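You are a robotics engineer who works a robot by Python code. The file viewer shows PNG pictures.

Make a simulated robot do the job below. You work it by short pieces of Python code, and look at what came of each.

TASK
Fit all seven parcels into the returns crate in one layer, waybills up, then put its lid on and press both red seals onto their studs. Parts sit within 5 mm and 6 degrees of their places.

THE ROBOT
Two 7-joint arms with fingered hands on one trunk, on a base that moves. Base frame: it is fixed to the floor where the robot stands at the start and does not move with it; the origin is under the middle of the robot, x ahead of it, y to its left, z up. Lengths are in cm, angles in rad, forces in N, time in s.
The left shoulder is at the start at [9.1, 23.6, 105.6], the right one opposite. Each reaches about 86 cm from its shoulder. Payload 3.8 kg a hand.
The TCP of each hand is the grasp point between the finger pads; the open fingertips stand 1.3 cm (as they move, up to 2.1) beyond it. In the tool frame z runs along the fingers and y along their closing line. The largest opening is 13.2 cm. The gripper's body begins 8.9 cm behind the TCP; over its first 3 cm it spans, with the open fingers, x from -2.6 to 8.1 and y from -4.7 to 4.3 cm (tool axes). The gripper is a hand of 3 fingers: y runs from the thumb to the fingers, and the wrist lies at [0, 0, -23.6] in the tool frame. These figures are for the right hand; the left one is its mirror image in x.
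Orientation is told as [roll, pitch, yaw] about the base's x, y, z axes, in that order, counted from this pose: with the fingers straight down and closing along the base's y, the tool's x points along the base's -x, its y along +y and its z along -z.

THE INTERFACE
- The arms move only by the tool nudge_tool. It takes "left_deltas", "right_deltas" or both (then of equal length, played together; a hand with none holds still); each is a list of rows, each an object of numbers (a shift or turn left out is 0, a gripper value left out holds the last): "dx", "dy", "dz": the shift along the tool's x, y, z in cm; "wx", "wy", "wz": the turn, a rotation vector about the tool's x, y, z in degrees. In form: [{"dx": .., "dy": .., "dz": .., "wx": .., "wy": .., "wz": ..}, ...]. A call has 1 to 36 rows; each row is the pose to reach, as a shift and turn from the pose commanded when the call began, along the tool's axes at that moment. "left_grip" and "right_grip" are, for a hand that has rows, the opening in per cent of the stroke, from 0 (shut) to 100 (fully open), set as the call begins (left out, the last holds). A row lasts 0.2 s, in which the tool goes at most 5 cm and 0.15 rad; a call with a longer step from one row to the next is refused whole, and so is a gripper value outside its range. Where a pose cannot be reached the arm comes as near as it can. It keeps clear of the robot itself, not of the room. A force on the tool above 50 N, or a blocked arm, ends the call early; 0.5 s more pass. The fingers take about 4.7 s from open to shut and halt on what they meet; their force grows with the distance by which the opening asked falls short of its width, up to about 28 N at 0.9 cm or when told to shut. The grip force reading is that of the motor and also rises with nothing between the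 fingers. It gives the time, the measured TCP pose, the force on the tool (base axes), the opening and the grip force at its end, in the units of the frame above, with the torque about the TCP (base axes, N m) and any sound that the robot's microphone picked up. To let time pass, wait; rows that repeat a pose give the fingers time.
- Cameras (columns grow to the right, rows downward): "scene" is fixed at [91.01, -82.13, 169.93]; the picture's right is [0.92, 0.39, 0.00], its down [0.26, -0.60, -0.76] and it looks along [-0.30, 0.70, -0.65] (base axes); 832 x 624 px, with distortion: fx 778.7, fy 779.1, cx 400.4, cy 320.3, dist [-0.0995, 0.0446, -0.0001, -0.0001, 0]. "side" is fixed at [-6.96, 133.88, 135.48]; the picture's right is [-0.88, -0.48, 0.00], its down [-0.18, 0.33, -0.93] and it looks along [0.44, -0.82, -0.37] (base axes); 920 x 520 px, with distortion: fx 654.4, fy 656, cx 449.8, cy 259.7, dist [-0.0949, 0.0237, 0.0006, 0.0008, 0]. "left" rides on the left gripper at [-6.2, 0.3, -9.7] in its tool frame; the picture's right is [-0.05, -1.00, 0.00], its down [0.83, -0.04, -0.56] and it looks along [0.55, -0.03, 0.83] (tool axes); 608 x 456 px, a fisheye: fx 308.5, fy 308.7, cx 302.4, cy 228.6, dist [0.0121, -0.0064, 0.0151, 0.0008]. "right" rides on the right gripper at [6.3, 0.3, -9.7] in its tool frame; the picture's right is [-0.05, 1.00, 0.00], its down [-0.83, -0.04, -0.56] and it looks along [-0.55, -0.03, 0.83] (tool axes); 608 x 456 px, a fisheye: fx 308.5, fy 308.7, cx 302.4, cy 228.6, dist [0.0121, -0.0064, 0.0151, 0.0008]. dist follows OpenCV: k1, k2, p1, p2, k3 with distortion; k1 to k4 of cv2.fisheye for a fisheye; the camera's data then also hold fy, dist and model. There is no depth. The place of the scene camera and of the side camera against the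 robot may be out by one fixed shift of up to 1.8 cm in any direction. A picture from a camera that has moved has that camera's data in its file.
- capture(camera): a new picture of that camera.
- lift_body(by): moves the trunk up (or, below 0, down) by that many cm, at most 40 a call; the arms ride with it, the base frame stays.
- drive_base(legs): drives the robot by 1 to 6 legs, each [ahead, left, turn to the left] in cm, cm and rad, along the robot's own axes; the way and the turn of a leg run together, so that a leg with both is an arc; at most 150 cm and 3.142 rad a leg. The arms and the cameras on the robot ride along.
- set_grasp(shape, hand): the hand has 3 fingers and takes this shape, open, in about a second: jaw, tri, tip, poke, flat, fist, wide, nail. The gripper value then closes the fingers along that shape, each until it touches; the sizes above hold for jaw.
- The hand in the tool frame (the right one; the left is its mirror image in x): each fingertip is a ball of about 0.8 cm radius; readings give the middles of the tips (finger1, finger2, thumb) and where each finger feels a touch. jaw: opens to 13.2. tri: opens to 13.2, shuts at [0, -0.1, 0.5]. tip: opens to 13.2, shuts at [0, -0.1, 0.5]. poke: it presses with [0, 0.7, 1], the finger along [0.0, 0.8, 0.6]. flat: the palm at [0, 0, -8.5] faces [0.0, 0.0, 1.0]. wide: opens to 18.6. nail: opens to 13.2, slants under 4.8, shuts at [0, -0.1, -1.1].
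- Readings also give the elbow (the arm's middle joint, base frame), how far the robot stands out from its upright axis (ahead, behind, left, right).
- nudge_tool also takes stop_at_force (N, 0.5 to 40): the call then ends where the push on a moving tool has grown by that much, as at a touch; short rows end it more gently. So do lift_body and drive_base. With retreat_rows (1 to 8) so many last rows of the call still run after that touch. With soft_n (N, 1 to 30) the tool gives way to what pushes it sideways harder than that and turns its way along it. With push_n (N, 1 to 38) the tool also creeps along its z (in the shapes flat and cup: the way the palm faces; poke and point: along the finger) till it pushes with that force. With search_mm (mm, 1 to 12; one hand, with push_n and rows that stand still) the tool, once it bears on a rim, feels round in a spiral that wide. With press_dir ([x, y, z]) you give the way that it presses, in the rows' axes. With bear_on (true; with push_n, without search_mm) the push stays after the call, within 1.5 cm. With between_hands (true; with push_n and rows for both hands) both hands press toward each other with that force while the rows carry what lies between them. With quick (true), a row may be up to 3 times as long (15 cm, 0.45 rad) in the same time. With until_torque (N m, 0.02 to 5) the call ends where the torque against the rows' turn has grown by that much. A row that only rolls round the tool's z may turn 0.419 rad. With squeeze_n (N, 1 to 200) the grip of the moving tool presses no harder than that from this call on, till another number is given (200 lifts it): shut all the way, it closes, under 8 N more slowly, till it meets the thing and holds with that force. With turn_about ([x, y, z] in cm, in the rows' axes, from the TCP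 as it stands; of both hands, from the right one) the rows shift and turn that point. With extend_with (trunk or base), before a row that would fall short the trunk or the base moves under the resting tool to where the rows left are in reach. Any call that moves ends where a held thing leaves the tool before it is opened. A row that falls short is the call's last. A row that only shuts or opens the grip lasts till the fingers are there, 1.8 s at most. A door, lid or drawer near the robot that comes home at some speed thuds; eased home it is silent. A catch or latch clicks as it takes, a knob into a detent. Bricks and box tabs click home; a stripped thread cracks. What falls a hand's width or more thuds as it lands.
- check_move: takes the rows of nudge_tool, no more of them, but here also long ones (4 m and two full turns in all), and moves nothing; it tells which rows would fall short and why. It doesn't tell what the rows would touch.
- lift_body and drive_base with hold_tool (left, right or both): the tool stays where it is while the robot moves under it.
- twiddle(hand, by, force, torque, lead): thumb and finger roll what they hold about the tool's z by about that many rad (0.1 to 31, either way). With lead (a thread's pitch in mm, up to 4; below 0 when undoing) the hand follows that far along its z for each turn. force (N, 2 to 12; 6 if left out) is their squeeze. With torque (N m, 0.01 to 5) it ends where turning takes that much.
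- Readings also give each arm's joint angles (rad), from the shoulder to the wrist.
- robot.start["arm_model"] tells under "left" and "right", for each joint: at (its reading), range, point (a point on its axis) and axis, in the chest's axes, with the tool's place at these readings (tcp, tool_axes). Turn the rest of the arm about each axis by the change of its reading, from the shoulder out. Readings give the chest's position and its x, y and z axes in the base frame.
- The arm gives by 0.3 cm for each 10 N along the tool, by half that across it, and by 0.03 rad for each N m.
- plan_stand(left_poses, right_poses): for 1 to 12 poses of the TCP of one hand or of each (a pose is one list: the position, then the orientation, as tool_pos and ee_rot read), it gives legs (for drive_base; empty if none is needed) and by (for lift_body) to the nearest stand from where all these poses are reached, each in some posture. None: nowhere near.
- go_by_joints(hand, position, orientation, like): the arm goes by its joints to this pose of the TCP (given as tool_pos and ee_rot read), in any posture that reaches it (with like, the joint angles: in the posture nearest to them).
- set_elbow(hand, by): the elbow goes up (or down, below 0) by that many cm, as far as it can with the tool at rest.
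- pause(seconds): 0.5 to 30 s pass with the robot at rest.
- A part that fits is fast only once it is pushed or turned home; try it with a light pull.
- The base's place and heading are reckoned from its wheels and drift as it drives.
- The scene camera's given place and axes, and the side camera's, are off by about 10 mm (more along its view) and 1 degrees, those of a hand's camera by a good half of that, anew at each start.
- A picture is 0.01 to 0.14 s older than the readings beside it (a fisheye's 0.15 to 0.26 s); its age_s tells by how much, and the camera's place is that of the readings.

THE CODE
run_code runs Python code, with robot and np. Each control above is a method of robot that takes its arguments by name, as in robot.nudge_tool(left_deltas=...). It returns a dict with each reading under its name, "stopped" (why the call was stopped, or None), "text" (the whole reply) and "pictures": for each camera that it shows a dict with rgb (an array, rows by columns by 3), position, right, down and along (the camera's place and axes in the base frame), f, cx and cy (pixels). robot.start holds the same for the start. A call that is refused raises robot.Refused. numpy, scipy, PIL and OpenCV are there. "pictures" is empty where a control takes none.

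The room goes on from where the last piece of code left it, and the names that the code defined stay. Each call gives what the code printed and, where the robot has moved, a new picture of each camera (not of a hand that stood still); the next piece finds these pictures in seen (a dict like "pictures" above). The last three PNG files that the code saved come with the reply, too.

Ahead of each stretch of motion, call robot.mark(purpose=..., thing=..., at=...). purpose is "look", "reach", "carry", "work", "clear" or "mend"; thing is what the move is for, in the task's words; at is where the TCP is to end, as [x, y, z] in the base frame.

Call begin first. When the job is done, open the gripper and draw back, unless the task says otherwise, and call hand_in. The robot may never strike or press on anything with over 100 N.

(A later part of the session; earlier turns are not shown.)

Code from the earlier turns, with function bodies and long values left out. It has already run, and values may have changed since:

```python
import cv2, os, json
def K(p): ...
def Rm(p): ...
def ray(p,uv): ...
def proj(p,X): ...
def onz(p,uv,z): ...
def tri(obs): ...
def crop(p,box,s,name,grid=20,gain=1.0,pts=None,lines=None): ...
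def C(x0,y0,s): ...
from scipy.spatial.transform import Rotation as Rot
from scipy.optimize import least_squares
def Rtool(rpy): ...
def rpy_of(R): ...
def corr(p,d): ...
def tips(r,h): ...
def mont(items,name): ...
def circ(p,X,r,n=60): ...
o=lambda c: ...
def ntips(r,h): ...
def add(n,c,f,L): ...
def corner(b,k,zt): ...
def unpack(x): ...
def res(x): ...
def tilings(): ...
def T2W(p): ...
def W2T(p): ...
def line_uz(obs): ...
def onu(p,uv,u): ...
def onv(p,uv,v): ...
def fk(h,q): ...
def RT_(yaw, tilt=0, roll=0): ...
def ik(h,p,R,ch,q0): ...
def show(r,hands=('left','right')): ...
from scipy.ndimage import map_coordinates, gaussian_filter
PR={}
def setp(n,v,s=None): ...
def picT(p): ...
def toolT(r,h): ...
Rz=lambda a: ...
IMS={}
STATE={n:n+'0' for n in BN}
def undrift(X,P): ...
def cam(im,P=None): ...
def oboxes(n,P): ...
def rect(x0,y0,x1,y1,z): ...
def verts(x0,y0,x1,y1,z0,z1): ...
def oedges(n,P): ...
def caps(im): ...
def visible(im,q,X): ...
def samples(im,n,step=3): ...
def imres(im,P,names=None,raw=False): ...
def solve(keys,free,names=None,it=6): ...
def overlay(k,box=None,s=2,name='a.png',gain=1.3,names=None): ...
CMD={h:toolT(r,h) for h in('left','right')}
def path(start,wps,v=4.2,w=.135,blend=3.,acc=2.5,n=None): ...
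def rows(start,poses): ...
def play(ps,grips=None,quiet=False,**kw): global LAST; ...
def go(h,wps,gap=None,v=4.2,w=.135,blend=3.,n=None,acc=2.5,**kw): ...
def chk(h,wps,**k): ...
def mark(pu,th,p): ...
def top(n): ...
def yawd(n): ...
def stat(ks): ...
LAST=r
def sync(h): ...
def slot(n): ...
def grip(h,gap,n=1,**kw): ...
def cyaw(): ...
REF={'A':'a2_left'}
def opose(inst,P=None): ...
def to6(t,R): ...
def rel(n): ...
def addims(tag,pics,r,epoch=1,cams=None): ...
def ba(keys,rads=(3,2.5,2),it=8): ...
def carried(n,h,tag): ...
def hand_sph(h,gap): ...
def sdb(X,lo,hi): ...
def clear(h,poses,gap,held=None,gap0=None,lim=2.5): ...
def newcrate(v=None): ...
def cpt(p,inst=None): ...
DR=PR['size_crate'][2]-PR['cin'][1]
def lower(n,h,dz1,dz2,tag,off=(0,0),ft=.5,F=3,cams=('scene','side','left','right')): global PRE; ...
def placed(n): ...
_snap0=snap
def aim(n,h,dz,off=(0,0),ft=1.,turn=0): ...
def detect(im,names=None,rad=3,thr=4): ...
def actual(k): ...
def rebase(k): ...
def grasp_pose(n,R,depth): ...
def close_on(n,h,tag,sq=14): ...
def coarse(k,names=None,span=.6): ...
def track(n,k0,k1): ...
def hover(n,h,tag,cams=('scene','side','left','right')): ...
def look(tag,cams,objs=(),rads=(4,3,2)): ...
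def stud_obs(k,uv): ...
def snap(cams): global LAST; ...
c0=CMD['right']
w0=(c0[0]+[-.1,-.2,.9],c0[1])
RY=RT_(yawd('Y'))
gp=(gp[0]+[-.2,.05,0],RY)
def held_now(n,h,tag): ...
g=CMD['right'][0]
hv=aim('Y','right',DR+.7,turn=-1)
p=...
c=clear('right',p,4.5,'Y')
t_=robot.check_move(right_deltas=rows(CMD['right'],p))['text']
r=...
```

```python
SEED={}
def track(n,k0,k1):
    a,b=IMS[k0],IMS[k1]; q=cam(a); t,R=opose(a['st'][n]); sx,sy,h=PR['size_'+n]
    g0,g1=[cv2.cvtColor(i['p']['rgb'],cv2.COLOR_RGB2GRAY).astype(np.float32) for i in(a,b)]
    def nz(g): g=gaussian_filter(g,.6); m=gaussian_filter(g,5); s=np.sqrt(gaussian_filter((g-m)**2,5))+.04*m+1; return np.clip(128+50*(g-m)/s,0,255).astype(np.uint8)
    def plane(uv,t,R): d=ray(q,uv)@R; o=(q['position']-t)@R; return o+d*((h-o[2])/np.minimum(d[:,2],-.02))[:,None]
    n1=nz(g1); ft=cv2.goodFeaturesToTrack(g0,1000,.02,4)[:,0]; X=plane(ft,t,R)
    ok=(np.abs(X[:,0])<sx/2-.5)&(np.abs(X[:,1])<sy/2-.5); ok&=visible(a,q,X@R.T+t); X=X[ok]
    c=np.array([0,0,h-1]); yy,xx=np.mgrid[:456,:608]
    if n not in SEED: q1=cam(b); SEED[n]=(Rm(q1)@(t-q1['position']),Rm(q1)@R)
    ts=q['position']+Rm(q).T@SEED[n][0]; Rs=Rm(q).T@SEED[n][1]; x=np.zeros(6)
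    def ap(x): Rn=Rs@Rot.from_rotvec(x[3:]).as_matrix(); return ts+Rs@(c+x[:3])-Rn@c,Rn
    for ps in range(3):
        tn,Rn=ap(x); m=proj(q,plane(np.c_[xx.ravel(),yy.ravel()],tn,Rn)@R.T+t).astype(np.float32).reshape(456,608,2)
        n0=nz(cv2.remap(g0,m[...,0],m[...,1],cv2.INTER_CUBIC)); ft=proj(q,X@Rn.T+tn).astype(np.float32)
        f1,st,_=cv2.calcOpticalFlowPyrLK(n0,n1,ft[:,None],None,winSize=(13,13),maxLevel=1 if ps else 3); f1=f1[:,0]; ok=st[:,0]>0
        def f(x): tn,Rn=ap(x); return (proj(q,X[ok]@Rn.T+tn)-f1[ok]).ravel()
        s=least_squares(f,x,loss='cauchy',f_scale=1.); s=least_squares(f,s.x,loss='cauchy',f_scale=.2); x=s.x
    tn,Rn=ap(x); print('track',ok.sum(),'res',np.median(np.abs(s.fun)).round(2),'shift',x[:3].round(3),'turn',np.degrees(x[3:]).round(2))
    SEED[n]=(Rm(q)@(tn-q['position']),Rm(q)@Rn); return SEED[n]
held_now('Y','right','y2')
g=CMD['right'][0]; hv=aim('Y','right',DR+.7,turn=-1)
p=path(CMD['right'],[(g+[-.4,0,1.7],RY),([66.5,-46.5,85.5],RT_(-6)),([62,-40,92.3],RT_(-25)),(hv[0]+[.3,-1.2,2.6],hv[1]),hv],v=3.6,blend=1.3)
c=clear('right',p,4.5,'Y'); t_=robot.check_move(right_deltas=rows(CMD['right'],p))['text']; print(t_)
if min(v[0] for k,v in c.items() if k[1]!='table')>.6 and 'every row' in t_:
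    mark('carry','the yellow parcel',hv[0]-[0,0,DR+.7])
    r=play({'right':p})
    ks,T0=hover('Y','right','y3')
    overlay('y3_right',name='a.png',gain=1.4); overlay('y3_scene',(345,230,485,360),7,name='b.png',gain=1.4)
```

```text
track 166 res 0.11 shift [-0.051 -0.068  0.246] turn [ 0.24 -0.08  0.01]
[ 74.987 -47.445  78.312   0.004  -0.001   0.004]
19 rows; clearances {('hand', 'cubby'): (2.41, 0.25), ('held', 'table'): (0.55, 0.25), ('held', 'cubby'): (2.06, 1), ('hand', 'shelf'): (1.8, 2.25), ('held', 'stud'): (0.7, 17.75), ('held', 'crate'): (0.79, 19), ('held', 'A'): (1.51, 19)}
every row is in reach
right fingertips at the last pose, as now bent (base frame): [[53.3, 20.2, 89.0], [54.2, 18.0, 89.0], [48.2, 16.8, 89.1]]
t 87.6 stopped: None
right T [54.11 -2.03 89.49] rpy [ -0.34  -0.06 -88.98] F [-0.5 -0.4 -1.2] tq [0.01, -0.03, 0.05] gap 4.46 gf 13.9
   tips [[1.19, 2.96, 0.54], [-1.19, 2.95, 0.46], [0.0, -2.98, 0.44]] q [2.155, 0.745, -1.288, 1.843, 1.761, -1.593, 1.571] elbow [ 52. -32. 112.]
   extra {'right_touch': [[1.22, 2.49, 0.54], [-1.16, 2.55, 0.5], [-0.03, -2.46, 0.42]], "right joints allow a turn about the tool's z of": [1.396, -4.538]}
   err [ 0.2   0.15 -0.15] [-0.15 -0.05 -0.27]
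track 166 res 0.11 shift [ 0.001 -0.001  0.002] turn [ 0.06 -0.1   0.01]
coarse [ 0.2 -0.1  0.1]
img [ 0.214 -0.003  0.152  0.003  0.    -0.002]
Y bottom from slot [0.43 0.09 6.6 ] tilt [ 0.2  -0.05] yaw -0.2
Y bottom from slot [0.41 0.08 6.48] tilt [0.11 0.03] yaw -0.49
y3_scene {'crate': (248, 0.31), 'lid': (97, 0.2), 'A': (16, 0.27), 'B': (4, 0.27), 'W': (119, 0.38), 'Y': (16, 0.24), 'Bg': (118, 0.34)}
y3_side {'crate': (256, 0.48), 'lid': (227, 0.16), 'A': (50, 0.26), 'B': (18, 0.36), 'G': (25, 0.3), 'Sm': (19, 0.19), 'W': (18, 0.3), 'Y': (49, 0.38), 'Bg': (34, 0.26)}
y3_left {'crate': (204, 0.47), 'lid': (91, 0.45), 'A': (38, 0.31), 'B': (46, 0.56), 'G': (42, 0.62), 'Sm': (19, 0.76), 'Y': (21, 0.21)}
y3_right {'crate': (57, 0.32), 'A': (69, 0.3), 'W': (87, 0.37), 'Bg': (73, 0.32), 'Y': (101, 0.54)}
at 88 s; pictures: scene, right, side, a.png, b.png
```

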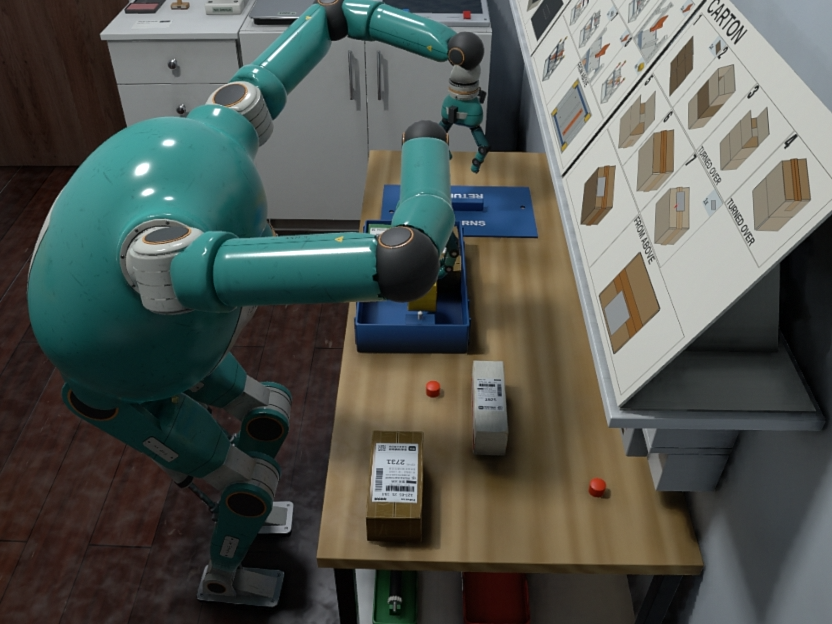

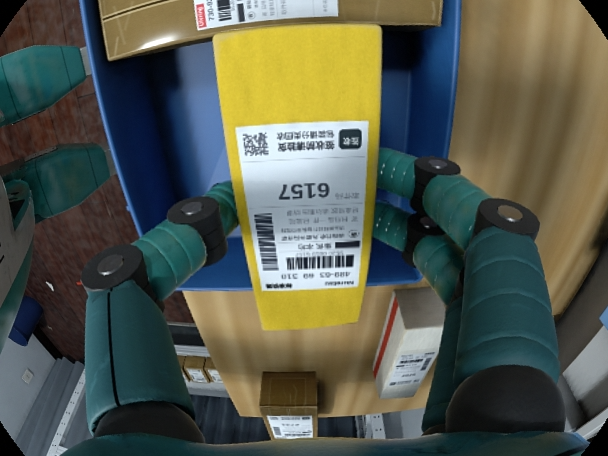

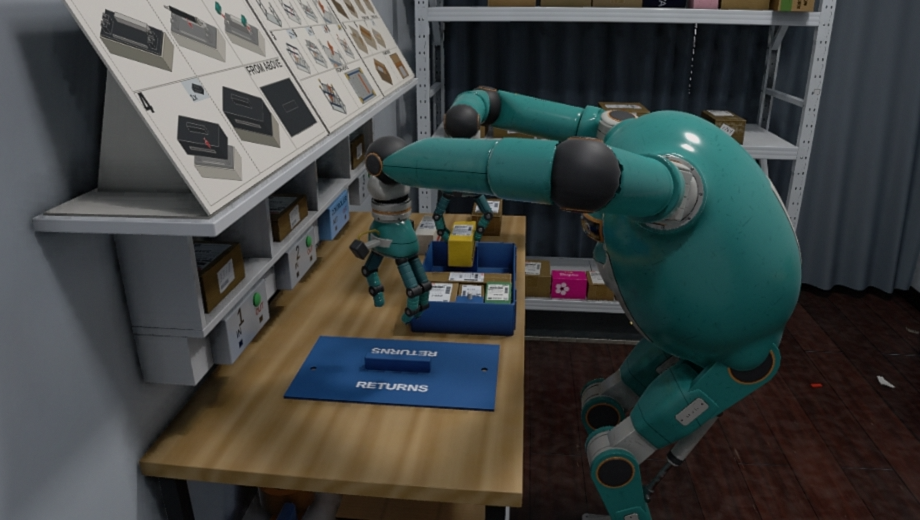

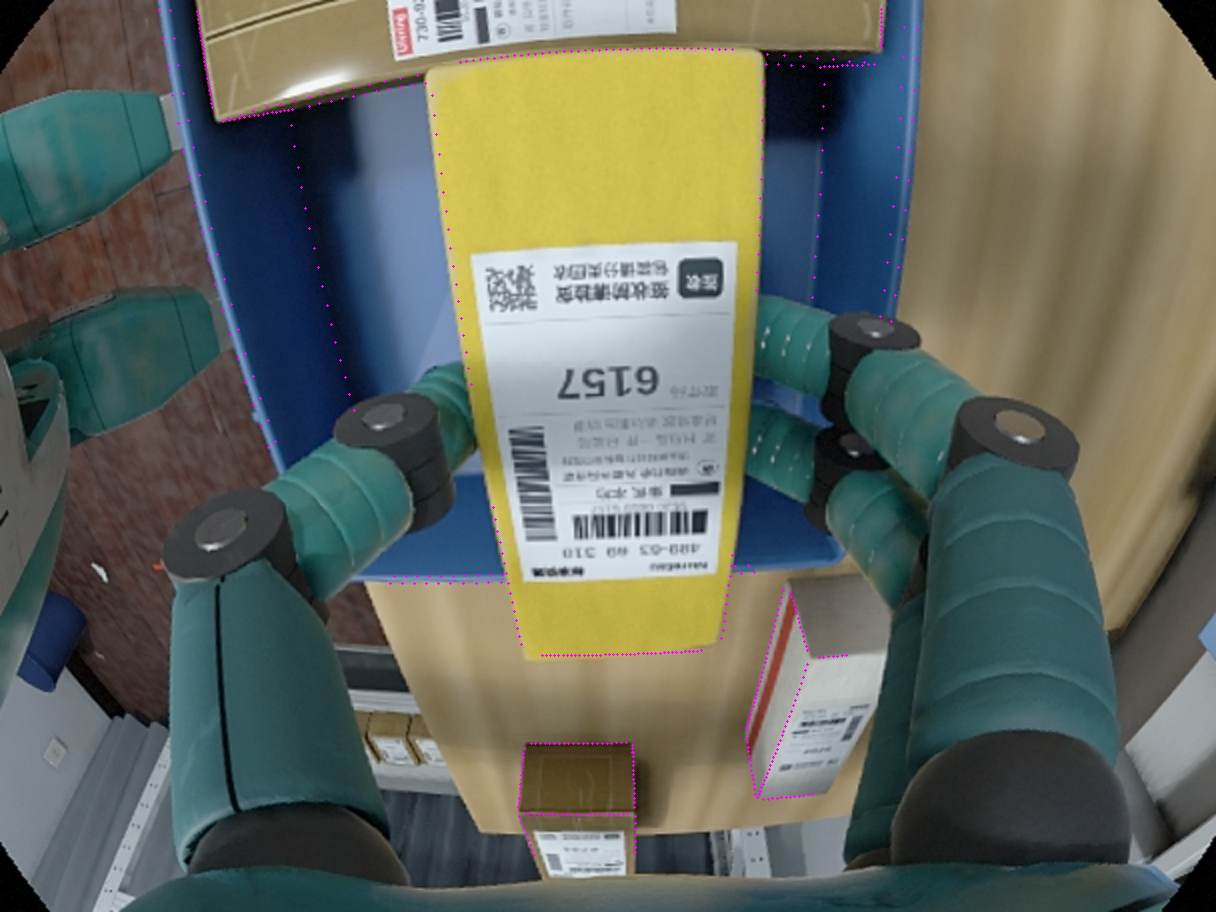

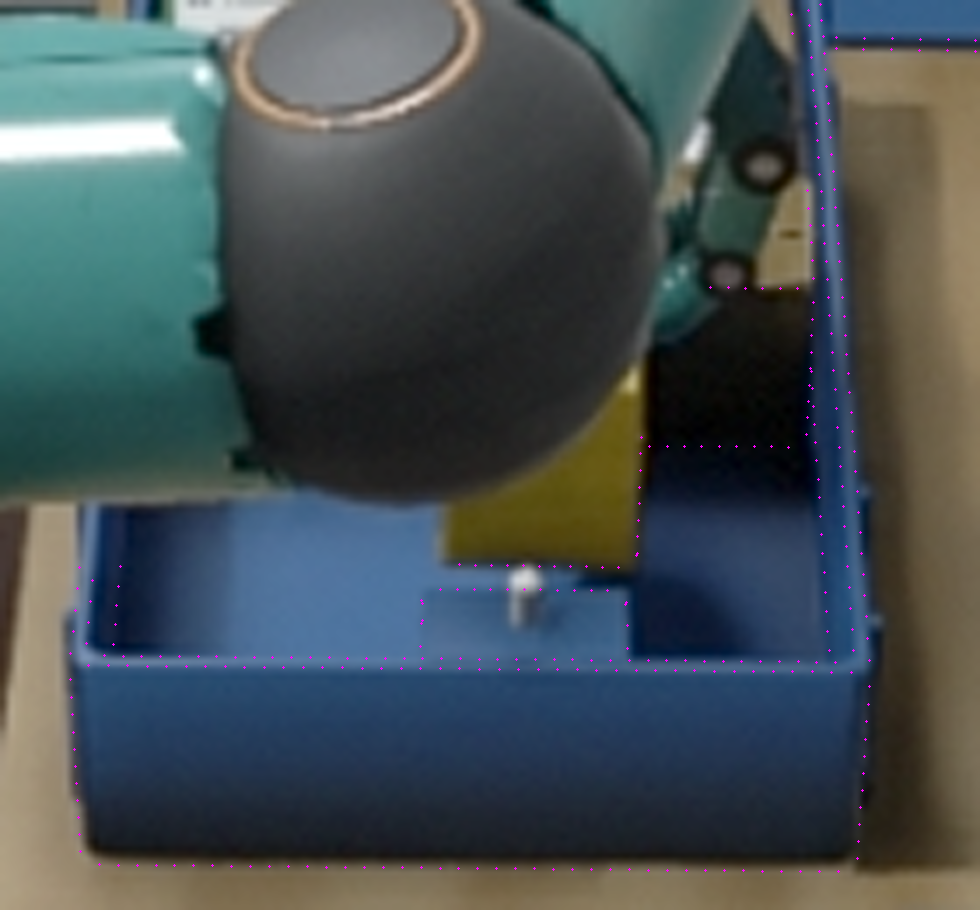

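```python
ks=lower('Y','right',6.3,0.05,'y4',off=(0,.03),ft=.6)
print(LAST['right_mean force'])
overlay('y4_right',name='a.png',gain=1.4); overlay('y4_scene',(345,230,485,360),7,name='b.png',gain=1.4); overlay('y4_side',(390,220,540,340),7,name='c.png',gain=1.6)
```

```text
10 rows; clearances {('held', 'crate'): (0.04, 10), ('held', 'A'): (0.37, 10), ('held', 'table'): (0.49, 10)}
t 91.5 stopped: None
right T [53.58 -2.07 82.96] rpy [ -0.46   0.17 -88.46] F [-1.2  0.  -0.3] tq [-0.01, 0.0, 0.03] gap 4.46 gf 13.8
   tips [[1.19, 2.96, 0.54], [-1.19, 2.95, 0.46], [0.0, -2.98, 0.44]] q [2.061, 0.724, -1.372, 1.887, 1.641, -1.496, 1.592] elbow [ 52. -32. 109.]
   extra {'right_touch': [[1.19, 2.47, 0.55], [-1.24, 2.52, 0.49], [-0.05, -2.35, 0.43]], "right joints allow a turn about the tool's z of": [1.396, -4.538]}
   err [ 0.08  0.17 -0.25] [ 0.14  0.09 -0.25]
Y bottom from slot [-0.13  0.12 -0.08] tilt [0.22 0.15] yaw 0.03
track 166 res 0.11 shift [-0.001 -0.003  0.001] turn [-0.03 -0.15 -0.  ]
coarse [ 0.2 -0.  -0.1]
img [ 0.171  0.016 -0.046  0.004 -0.003  0.001]
Y bottom from slot [-0.19  0.03  0.06] tilt [ 0.05 -0.25] yaw 0.37
Y bottom from slot [-0.2   0.02  0.03] tilt [-0.08 -0.13] yaw 0.15
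y4_scene {'crate': (198, 0.33), 'lid': (111, 0.2), 'A': (20, 0.21), 'B': (15, 0.44), 'G': (9, 0.72), 'W': (119, 0.34), 'Bg': (117, 0.35)}
y4_side {'crate': (246, 0.48), 'lid': (227, 0.17), 'A': (50, 0.34), 'B': (18, 0.39), 'G': (25, 0.31), 'Sm': (19, 0.18), 'W': (21, 0.26), 'Y': (22, 0.19), 'Bg': (26, 0.33)}
y4_left {'crate': (206, 0.49), 'lid': (91, 0.48), 'A': (45, 0.49), 'B': (47, 0.52), 'G': (43, 0.61), 'Sm': (19, 0.72), 'Y': (26, 0.23)}
y4_right {'crate': (132, 0.65), 'A': (121, 0.73), 'W': (27, 0.1), 'Bg': (28, 0.19), 'Y': (91, 0.37)}
[-0.26, 0.04, -1.56]
at 92 s; pictures: scene, right, side, a.png, b.png, c.png
```

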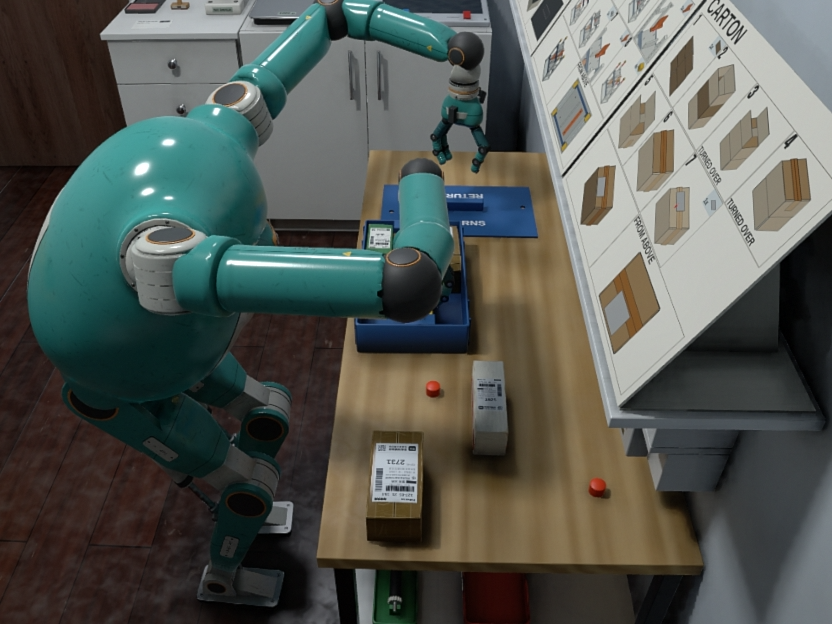

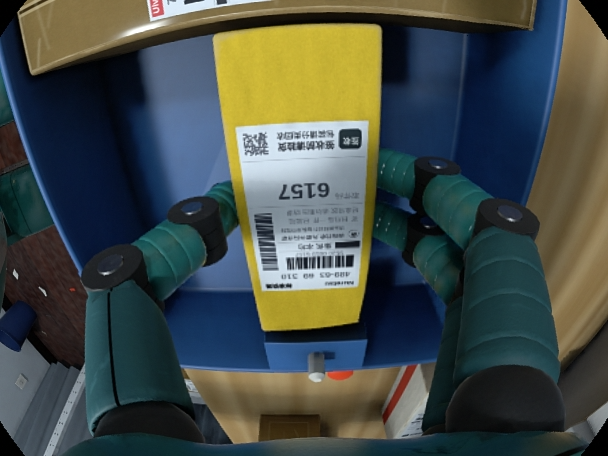

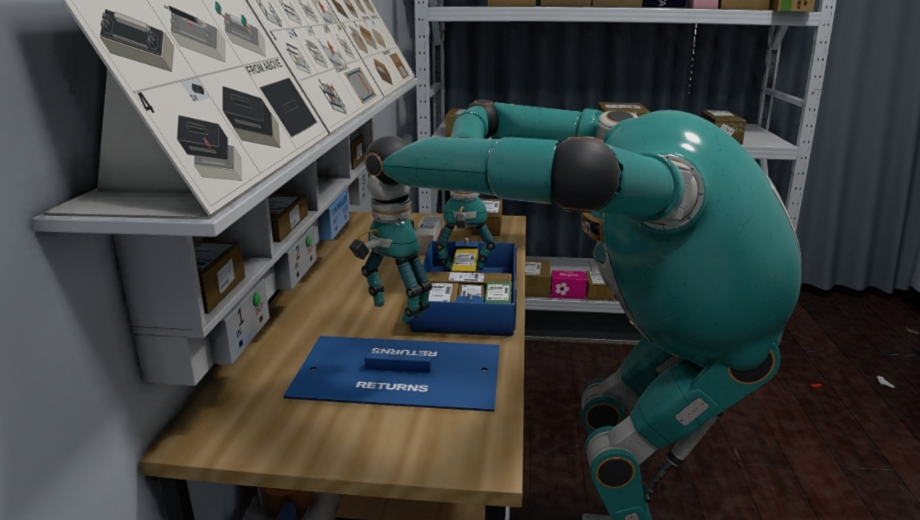

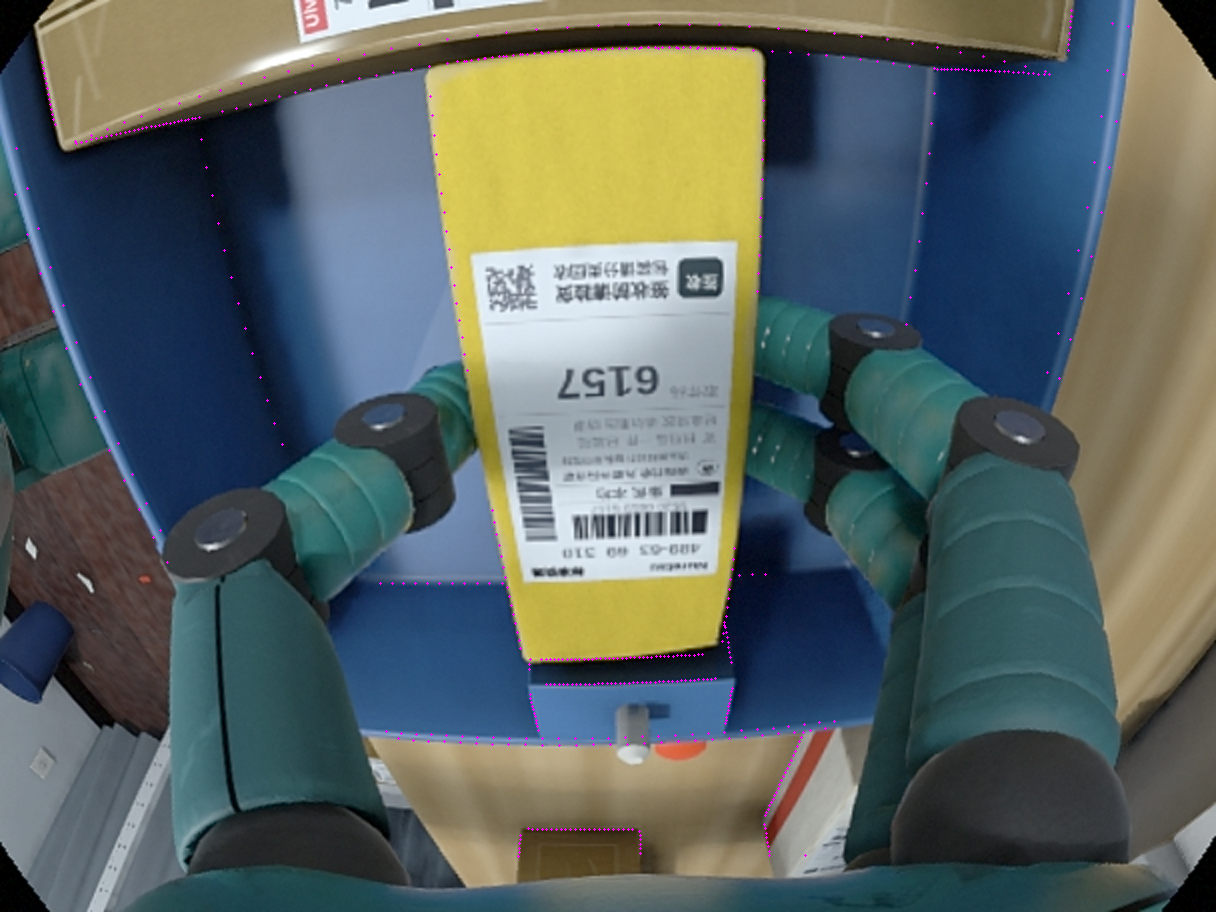

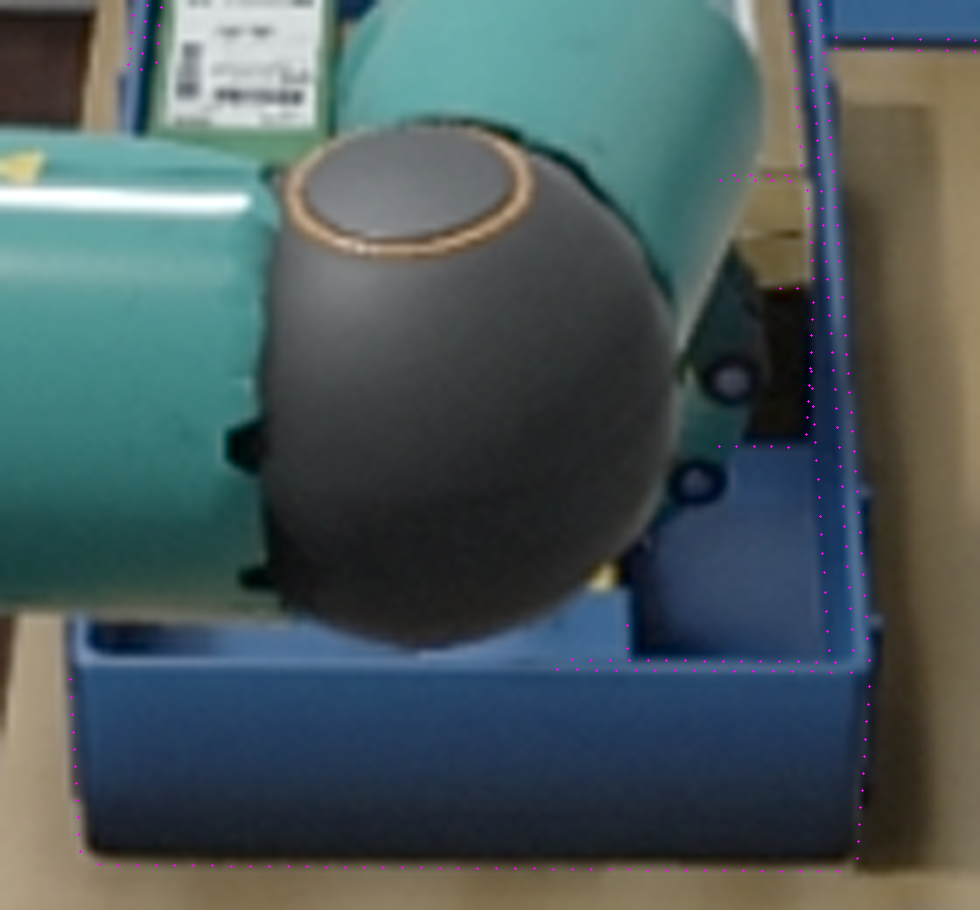

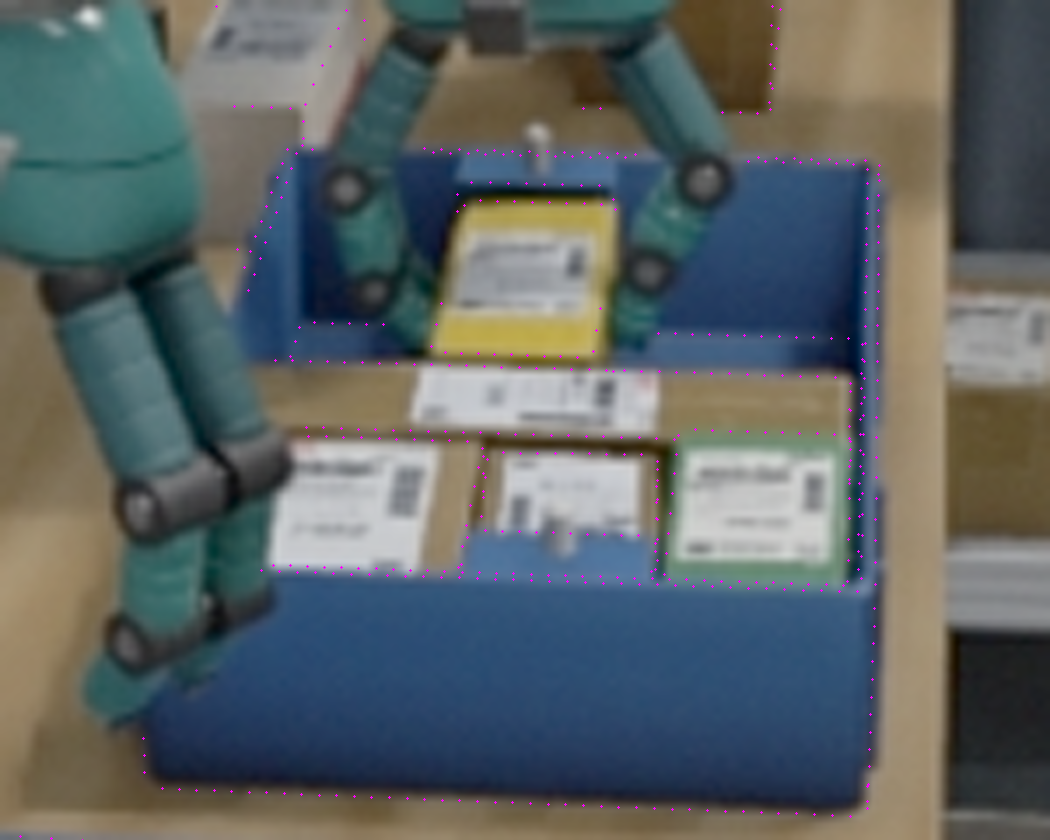

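```python
PRE=(toolT(LAST,'right'),opose(STATE['Y']))
r=play({'right':[(CMD['right'][0]+[.17,0,-.03],CMD['right'][1])]},quiet=True); carried('Y','right','y5')
mark('clear','the yellow parcel',CMD['right'][0]+[0,0,4])
r=grip('right',5.9); placed('Y')
ks=look('y6',['scene','side','left','right'],['Y']); v=rel('Y'); overlay('y6_right',name='a.png',gain=1.4)
rebase('y6_right'); c0=CMD['right']; RW=RT_(-90+yawd('W')); gp=grasp_pose('W',RW,.7); g=gp[0]
p=path(c0,[(c0[0]+[0,-.3,5.3],c0[1]),(g+[-1.5,3,4.9],RW),(g+[0,0,2.3],RW)],v=3.8,blend=1.5)
c=clear('right',p,7.2)
if abs(v[0])<.13 and min(a[0] for k,a in c.items())>.35:
    mark('reach','the white parcel',g)
    r=play({'right':p},{'right':7.2})
    ks=look('w1',['scene','side','left','right'],['W','Y']); rel('Y'); overlay('w1_right',name='b.png',gain=1); REF['W']='w1_right'
```

```text
Y bottom from slot [-0.02  0.02  0.08] tilt [-0.08 -0.13] yaw 0.15
t 93.7 stopped: None
right T [53.75 -2.06 83.01] rpy [ -0.46   0.17 -88.46] F [-0.8 -0.1  0.6] tq [-0.04, -0.01, -0.01] gap 5.84 gf 0.0
   tips [[1.19, 3.69, 0.47], [-1.22, 3.69, 0.49], [-0.06, -3.78, 0.39]] q [2.061, 0.723, -1.37, 1.881, 1.641, -1.496, 1.587] elbow [ 52. -32. 109.]
   extra {'left_mean force': [-0.02, -0.03, -0.27], 'right_mean force': [-0.21, 0.06, -0.49], "right joints allow a turn about the tool's z of": [1.396, -4.538]}
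   err [ 0.07  0.18 -0.17] [ 0.14  0.09 -0.25]
y6_left [-0.02   0.025  0.038  0.004 -0.004  0.005]
y6_right [ 0.077  0.145  0.008  0.005 -0.003  0.   ]
Y [53.808 -2.147 -1.549]
y6_scene {'crate': (198, 0.33), 'lid': (110, 0.19), 'A': (17, 0.21), 'B': (15, 0.51), 'G': (9, 0.72), 'W': (119, 0.4), 'Bg': (117, 0.33)}
y6_side {'crate': (247, 0.49), 'lid': (227, 0.17), 'A': (50, 0.3), 'B': (18, 0.4), 'G': (25, 0.31), 'Sm': (19, 0.18), 'W': (19, 0.26), 'Y': (34, 0.16), 'Bg': (27, 0.29)}
y6_left {'crate': (201, 0.46), 'lid': (91, 0.46), 'A': (44, 0.41), 'B': (48, 0.58), 'G': (42, 0.6), 'Sm': (20, 0.82), 'Y': (31, 0.18)}
y6_right {'crate': (136, 0.57), 'A': (118, 0.63), 'W': (34, 0.25), 'Y': (109, 0.51), 'Bg': (29, 0.27)}
Y bottom from slot [-0.03  0.01  0.  ] tilt [0. 0.] yaw 0.09
10 rows; clearances {('fing', 'crate'): (1.85, 0.25), ('fing', 'Y'): (0.6, 0.25), ('fing', 'stud'): (0.77, 4.5), ('fing', 'W'): (1.76, 10)}
t 96.6 stopped: None
right T [ 65.04 -26.46  85.58] rpy [ -0.06  -0.17 -90.24] F [-0.5 -1.3 -0.7] tq [0.0, 0.0, -0.03] gap 7.1 gf 0.1
   tips [[1.17, 4.36, 0.42], [-1.25, 4.29, 0.5], [0.06, -4.54, 0.41]] q [1.92, 1.269, -1.297, 1.728, 1.686, -1.541, 0.911] elbow [ 44. -48. 110.]
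   extra {"right joints allow a turn about the tool's z of": [2.094, -3.84]}
   err [-0.14 -0.23  0.2 ] [-0.17  0.06  0.24]
w1_left [-0.022  0.029  0.033  0.003 -0.004  0.005]
w1_right [ 0.092  0.031  0.002  0.004 -0.005  0.004]
W [ 65.154 -26.19   -0.011]
Y [53.86  -2.168 -1.539]
w1_scene {'crate': (162, 0.31), 'lid': (106, 0.18), 'A': (49, 0.31), 'B': (41, 0.43), 'G': (44, 0.71), 'Sm': (29, 0.25), 'W': (115, 0.29), 'Bg': (114, 0.24)}
w1_side {'crate': (277, 0.47), 'lid': (227, 0.17), 'A': (50, 0.3), 'B': (18, 0.36), 'G': (25, 0.3), 'Sm': (19, 0.19), 'W': (31, 0.27), 'Y': (35, 0.27), 'Bg': (42, 0.33)}
w1_left {'crate': (213, 0.48), 'lid': (91, 0.44), 'A': (43, 0.36), 'B': (50, 0.51), 'G': (43, 0.52), 'Sm': (18, 0.89), 'Y': (41, 0.19)}
w1_right {'W': (100, 0.43), 'Bg': (76, 0.25)}
Y bottom from slot [ 0.02 -0.01  0.  ] tilt [0. 0.] yaw 0.64
at 97 s; pictures: scene, right, side, a.png, b.png
```

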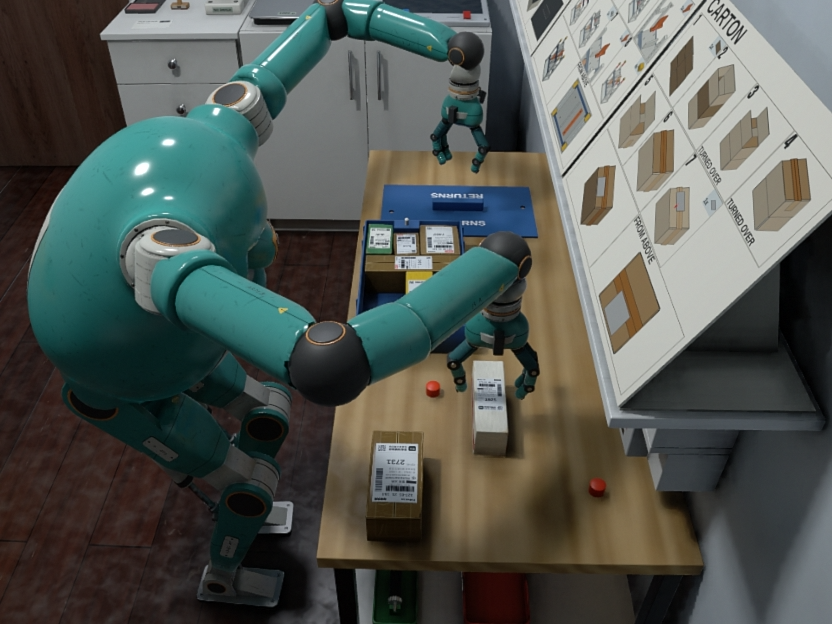

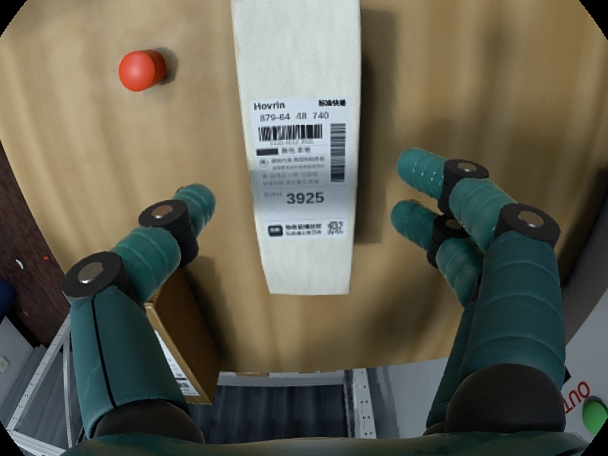

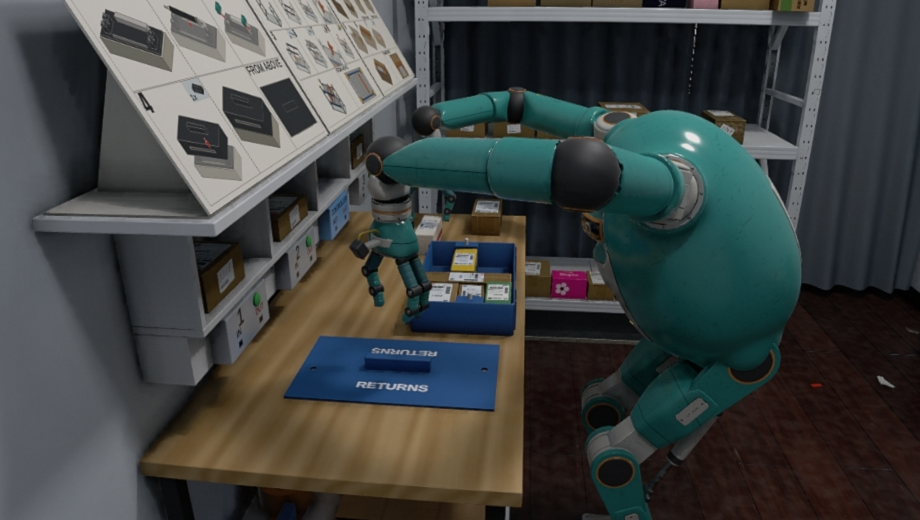

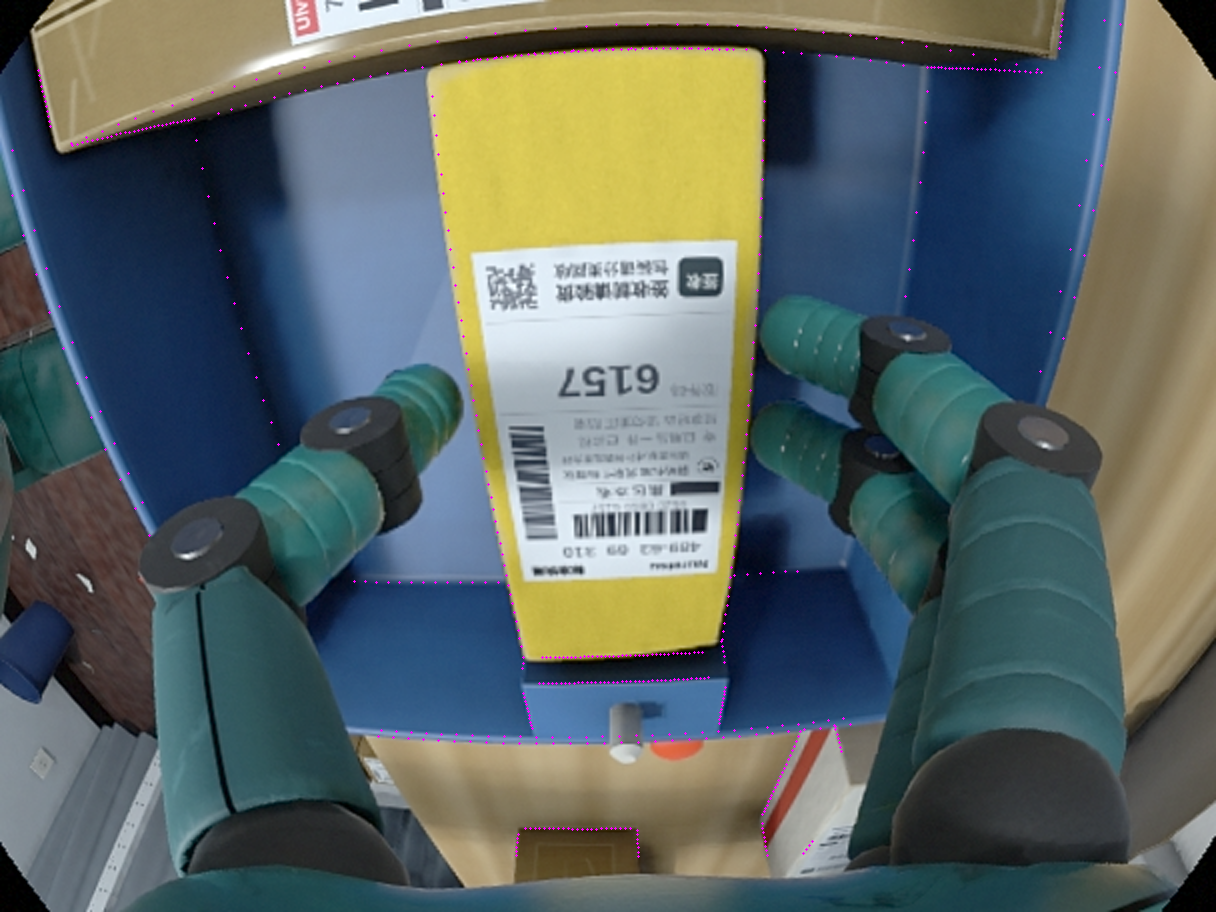

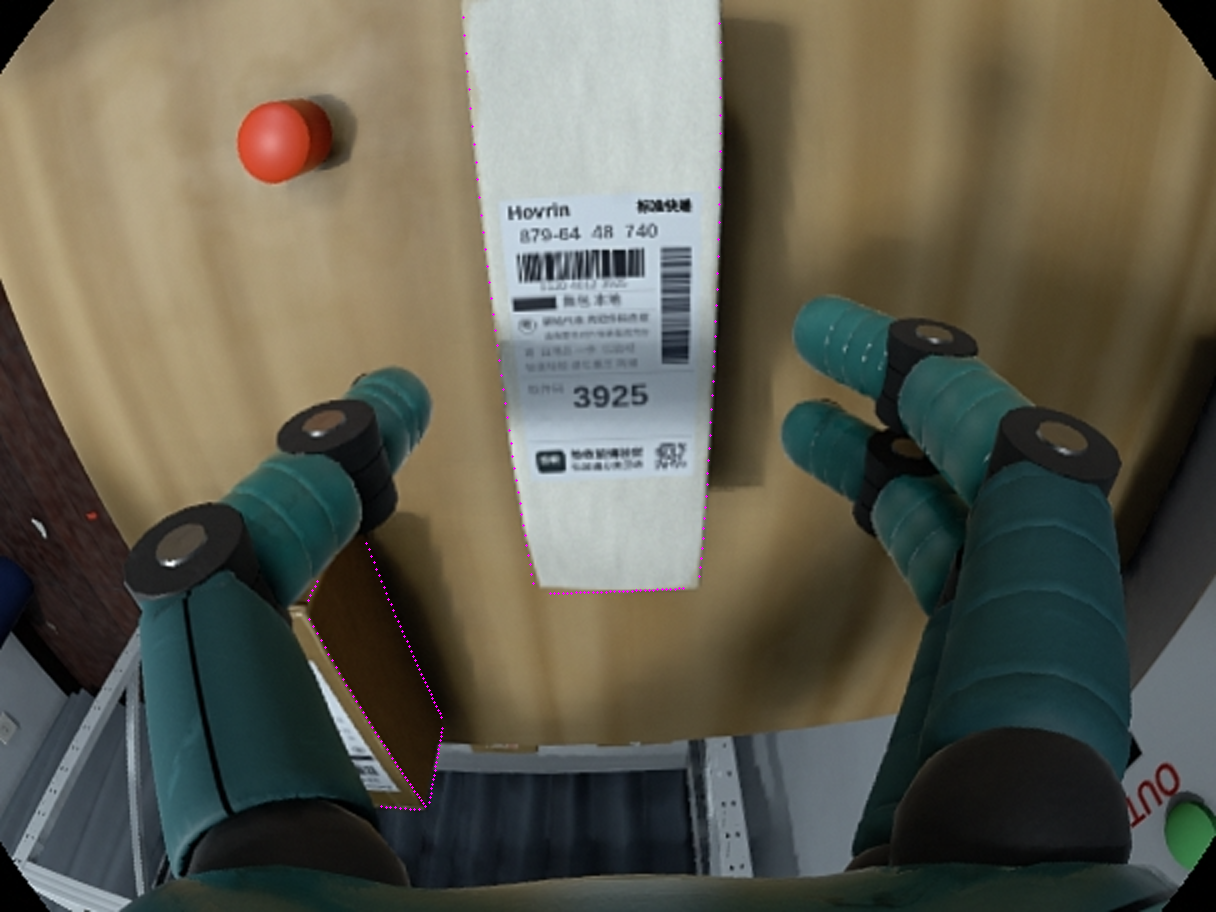

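```python
rebase('w1_right'); RW=RT_(-90+yawd('W')); gp=grasp_pose('W',RW,.62)
p=path(CMD['right'],[gp],v=1.5); r=play({'right':p},quiet=True)
r=close_on('W','right','w2'); print('depth',top('W')[2]-CMD['right'][0][2]+.47)
g=CMD['right'][0]; hv=aim('W','right',DR+.7,(-.1,0))
p=path(CMD['right'],[(g+[0,0,2.5],RW),([63.5,-24,92],RW),(hv[0]+[0,-.5,2.2],hv[1]),hv],v=3.2,blend=1.5)
c=clear('right',p,4.5,'W'); t_=robot.check_move(right_deltas=rows(CMD['right'],p))['text']; print(t_)
if 4.2<r['right_finger_gap']<4.9 and min(v[0] for k,v in c.items() if k[1]!='table')>.6 and 'every row' in t_:
    mark('carry','the white parcel',hv[0]-[0,0,4.2])
    r=play({'right':p})
    ks,T0=hover('W','right','w3')
    overlay('w3_right',name='a.png',gain=1.2); overlay('w3_scene',(345,230,485,360),7,name='b.png',gain=1.4); overlay('w3_side',(390,210,540,330),7,name='c.png',gain=1.6)
```

```text
t 100.1 stopped: None
right T [ 65.13 -26.34  83.25] rpy [ -0.34  -0.74 -90.76] F [-0.9 -0.5 -0.2] tq [0.02, 0.0, -0.02] gap 4.45 gf 14.9
   tips [[1.2, 2.99, 0.51], [-1.19, 3.08, 0.52], [-0.01, -3.1, 0.41]] q [1.906, 1.251, -1.342, 1.726, 1.665, -1.499, 0.929] elbow [ 45. -48. 109.]
   extra {'left_mean force': [-0.13, -0.19, -0.1], 'right_mean force': [-0.04, -0.08, 0.08], 'right_touch': [[1.13, 2.53, 0.49], [-1.19, 2.51, 0.45], [0.02, -2.46, 0.36]], "right joints allow a turn about the tool's z of": [2.094, -3.84]}
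track 168 res 0.09 shift [-0.09   0.033  0.006] turn [ 0.12  0.19 -0.02]
[ 65.051 -26.145  78.077   0.002   0.003  -0.011]
moved [-0.1   0.05  0.01]
depth 0.5345857480542702
12 rows; clearances {('held', 'table'): (0.29, 0.25), ('held', 'crate'): (0.75, 12), ('held', 'stud'): (2.35, 11.5), ('held', 'Y'): (1.27, 12), ('held', 'A'): (1.51, 12)}
every row is in reach
right fingertips at the last pose, as now bent (base frame): [[58.7, 20.9, 89.9], [59.6, 18.7, 89.9], [53.5, 17.5, 90.0]]
t 102.9 stopped: None
right T [59.45 -3.33 90.38] rpy [ -0.34  -0.86 -89.27] F [ 0.2  0.  -2. ] tq [0.02, -0.04, -0.02] gap 4.45 gf 14.5
   tips [[1.2, 2.99, 0.51], [-1.19, 3.08, 0.52], [-0.01, -3.1, 0.41]] q [2.176, 0.75, -1.323, 1.663, 1.768, -1.613, 1.395] elbow [ 52. -32. 112.]
   extra {'right_touch': [[1.23, 2.52, 0.46], [-1.28, 2.57, 0.45], [-0.02, -2.42, 0.4]], "right joints allow a turn about the tool's z of": [1.571, -4.363]}
   err [ 0.33  0.16 -0.08] [-0.25  0.44 -0.52]
track 168 res 0.09 shift [ 0.004 -0.003  0.002] turn [-0.19  0.22 -0.01]
coarse [ 0.2  0.2 -0. ]
img [ 0.212  0.144 -0.038  0.005  0.003  0.001]
W bottom from slot [0.35 0.12 6.77] tilt [-0.04  0.7 ] yaw -0.43
W bottom from slot [0.29 0.12 6.7 ] tilt [0.09 0.66] yaw -0.56
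w3_scene {'crate': (169, 0.34), 'lid': (68, 0.18), 'B': (1, 0.43), 'W': (60, 0.27), 'Y': (12, 0.54), 'Bg': (117, 0.32)}
w3_side {'crate': (247, 0.5), 'lid': (227, 0.17), 'A': (50, 0.34), 'B': (18, 0.4), 'G': (25, 0.3), 'Sm': (19, 0.19), 'W': (48, 0.28), 'Y': (35, 0.31), 'Bg': (44, 0.33)}
w3_left {'crate': (194, 0.48), 'lid': (91, 0.46), 'A': (44, 0.47), 'B': (45, 0.63), 'G': (43, 0.67), 'Sm': (20, 0.82), 'W': (17, 0.11), 'Y': (21, 0.31)}
w3_right {'crate': (47, 0.44), 'A': (68, 0.5), 'Y': (25, 0.98), 'Bg': (96, 0.28), 'W': (84, 0.43)}
at 103 s; pictures: scene, right, side, a.png, b.png, c.png
```

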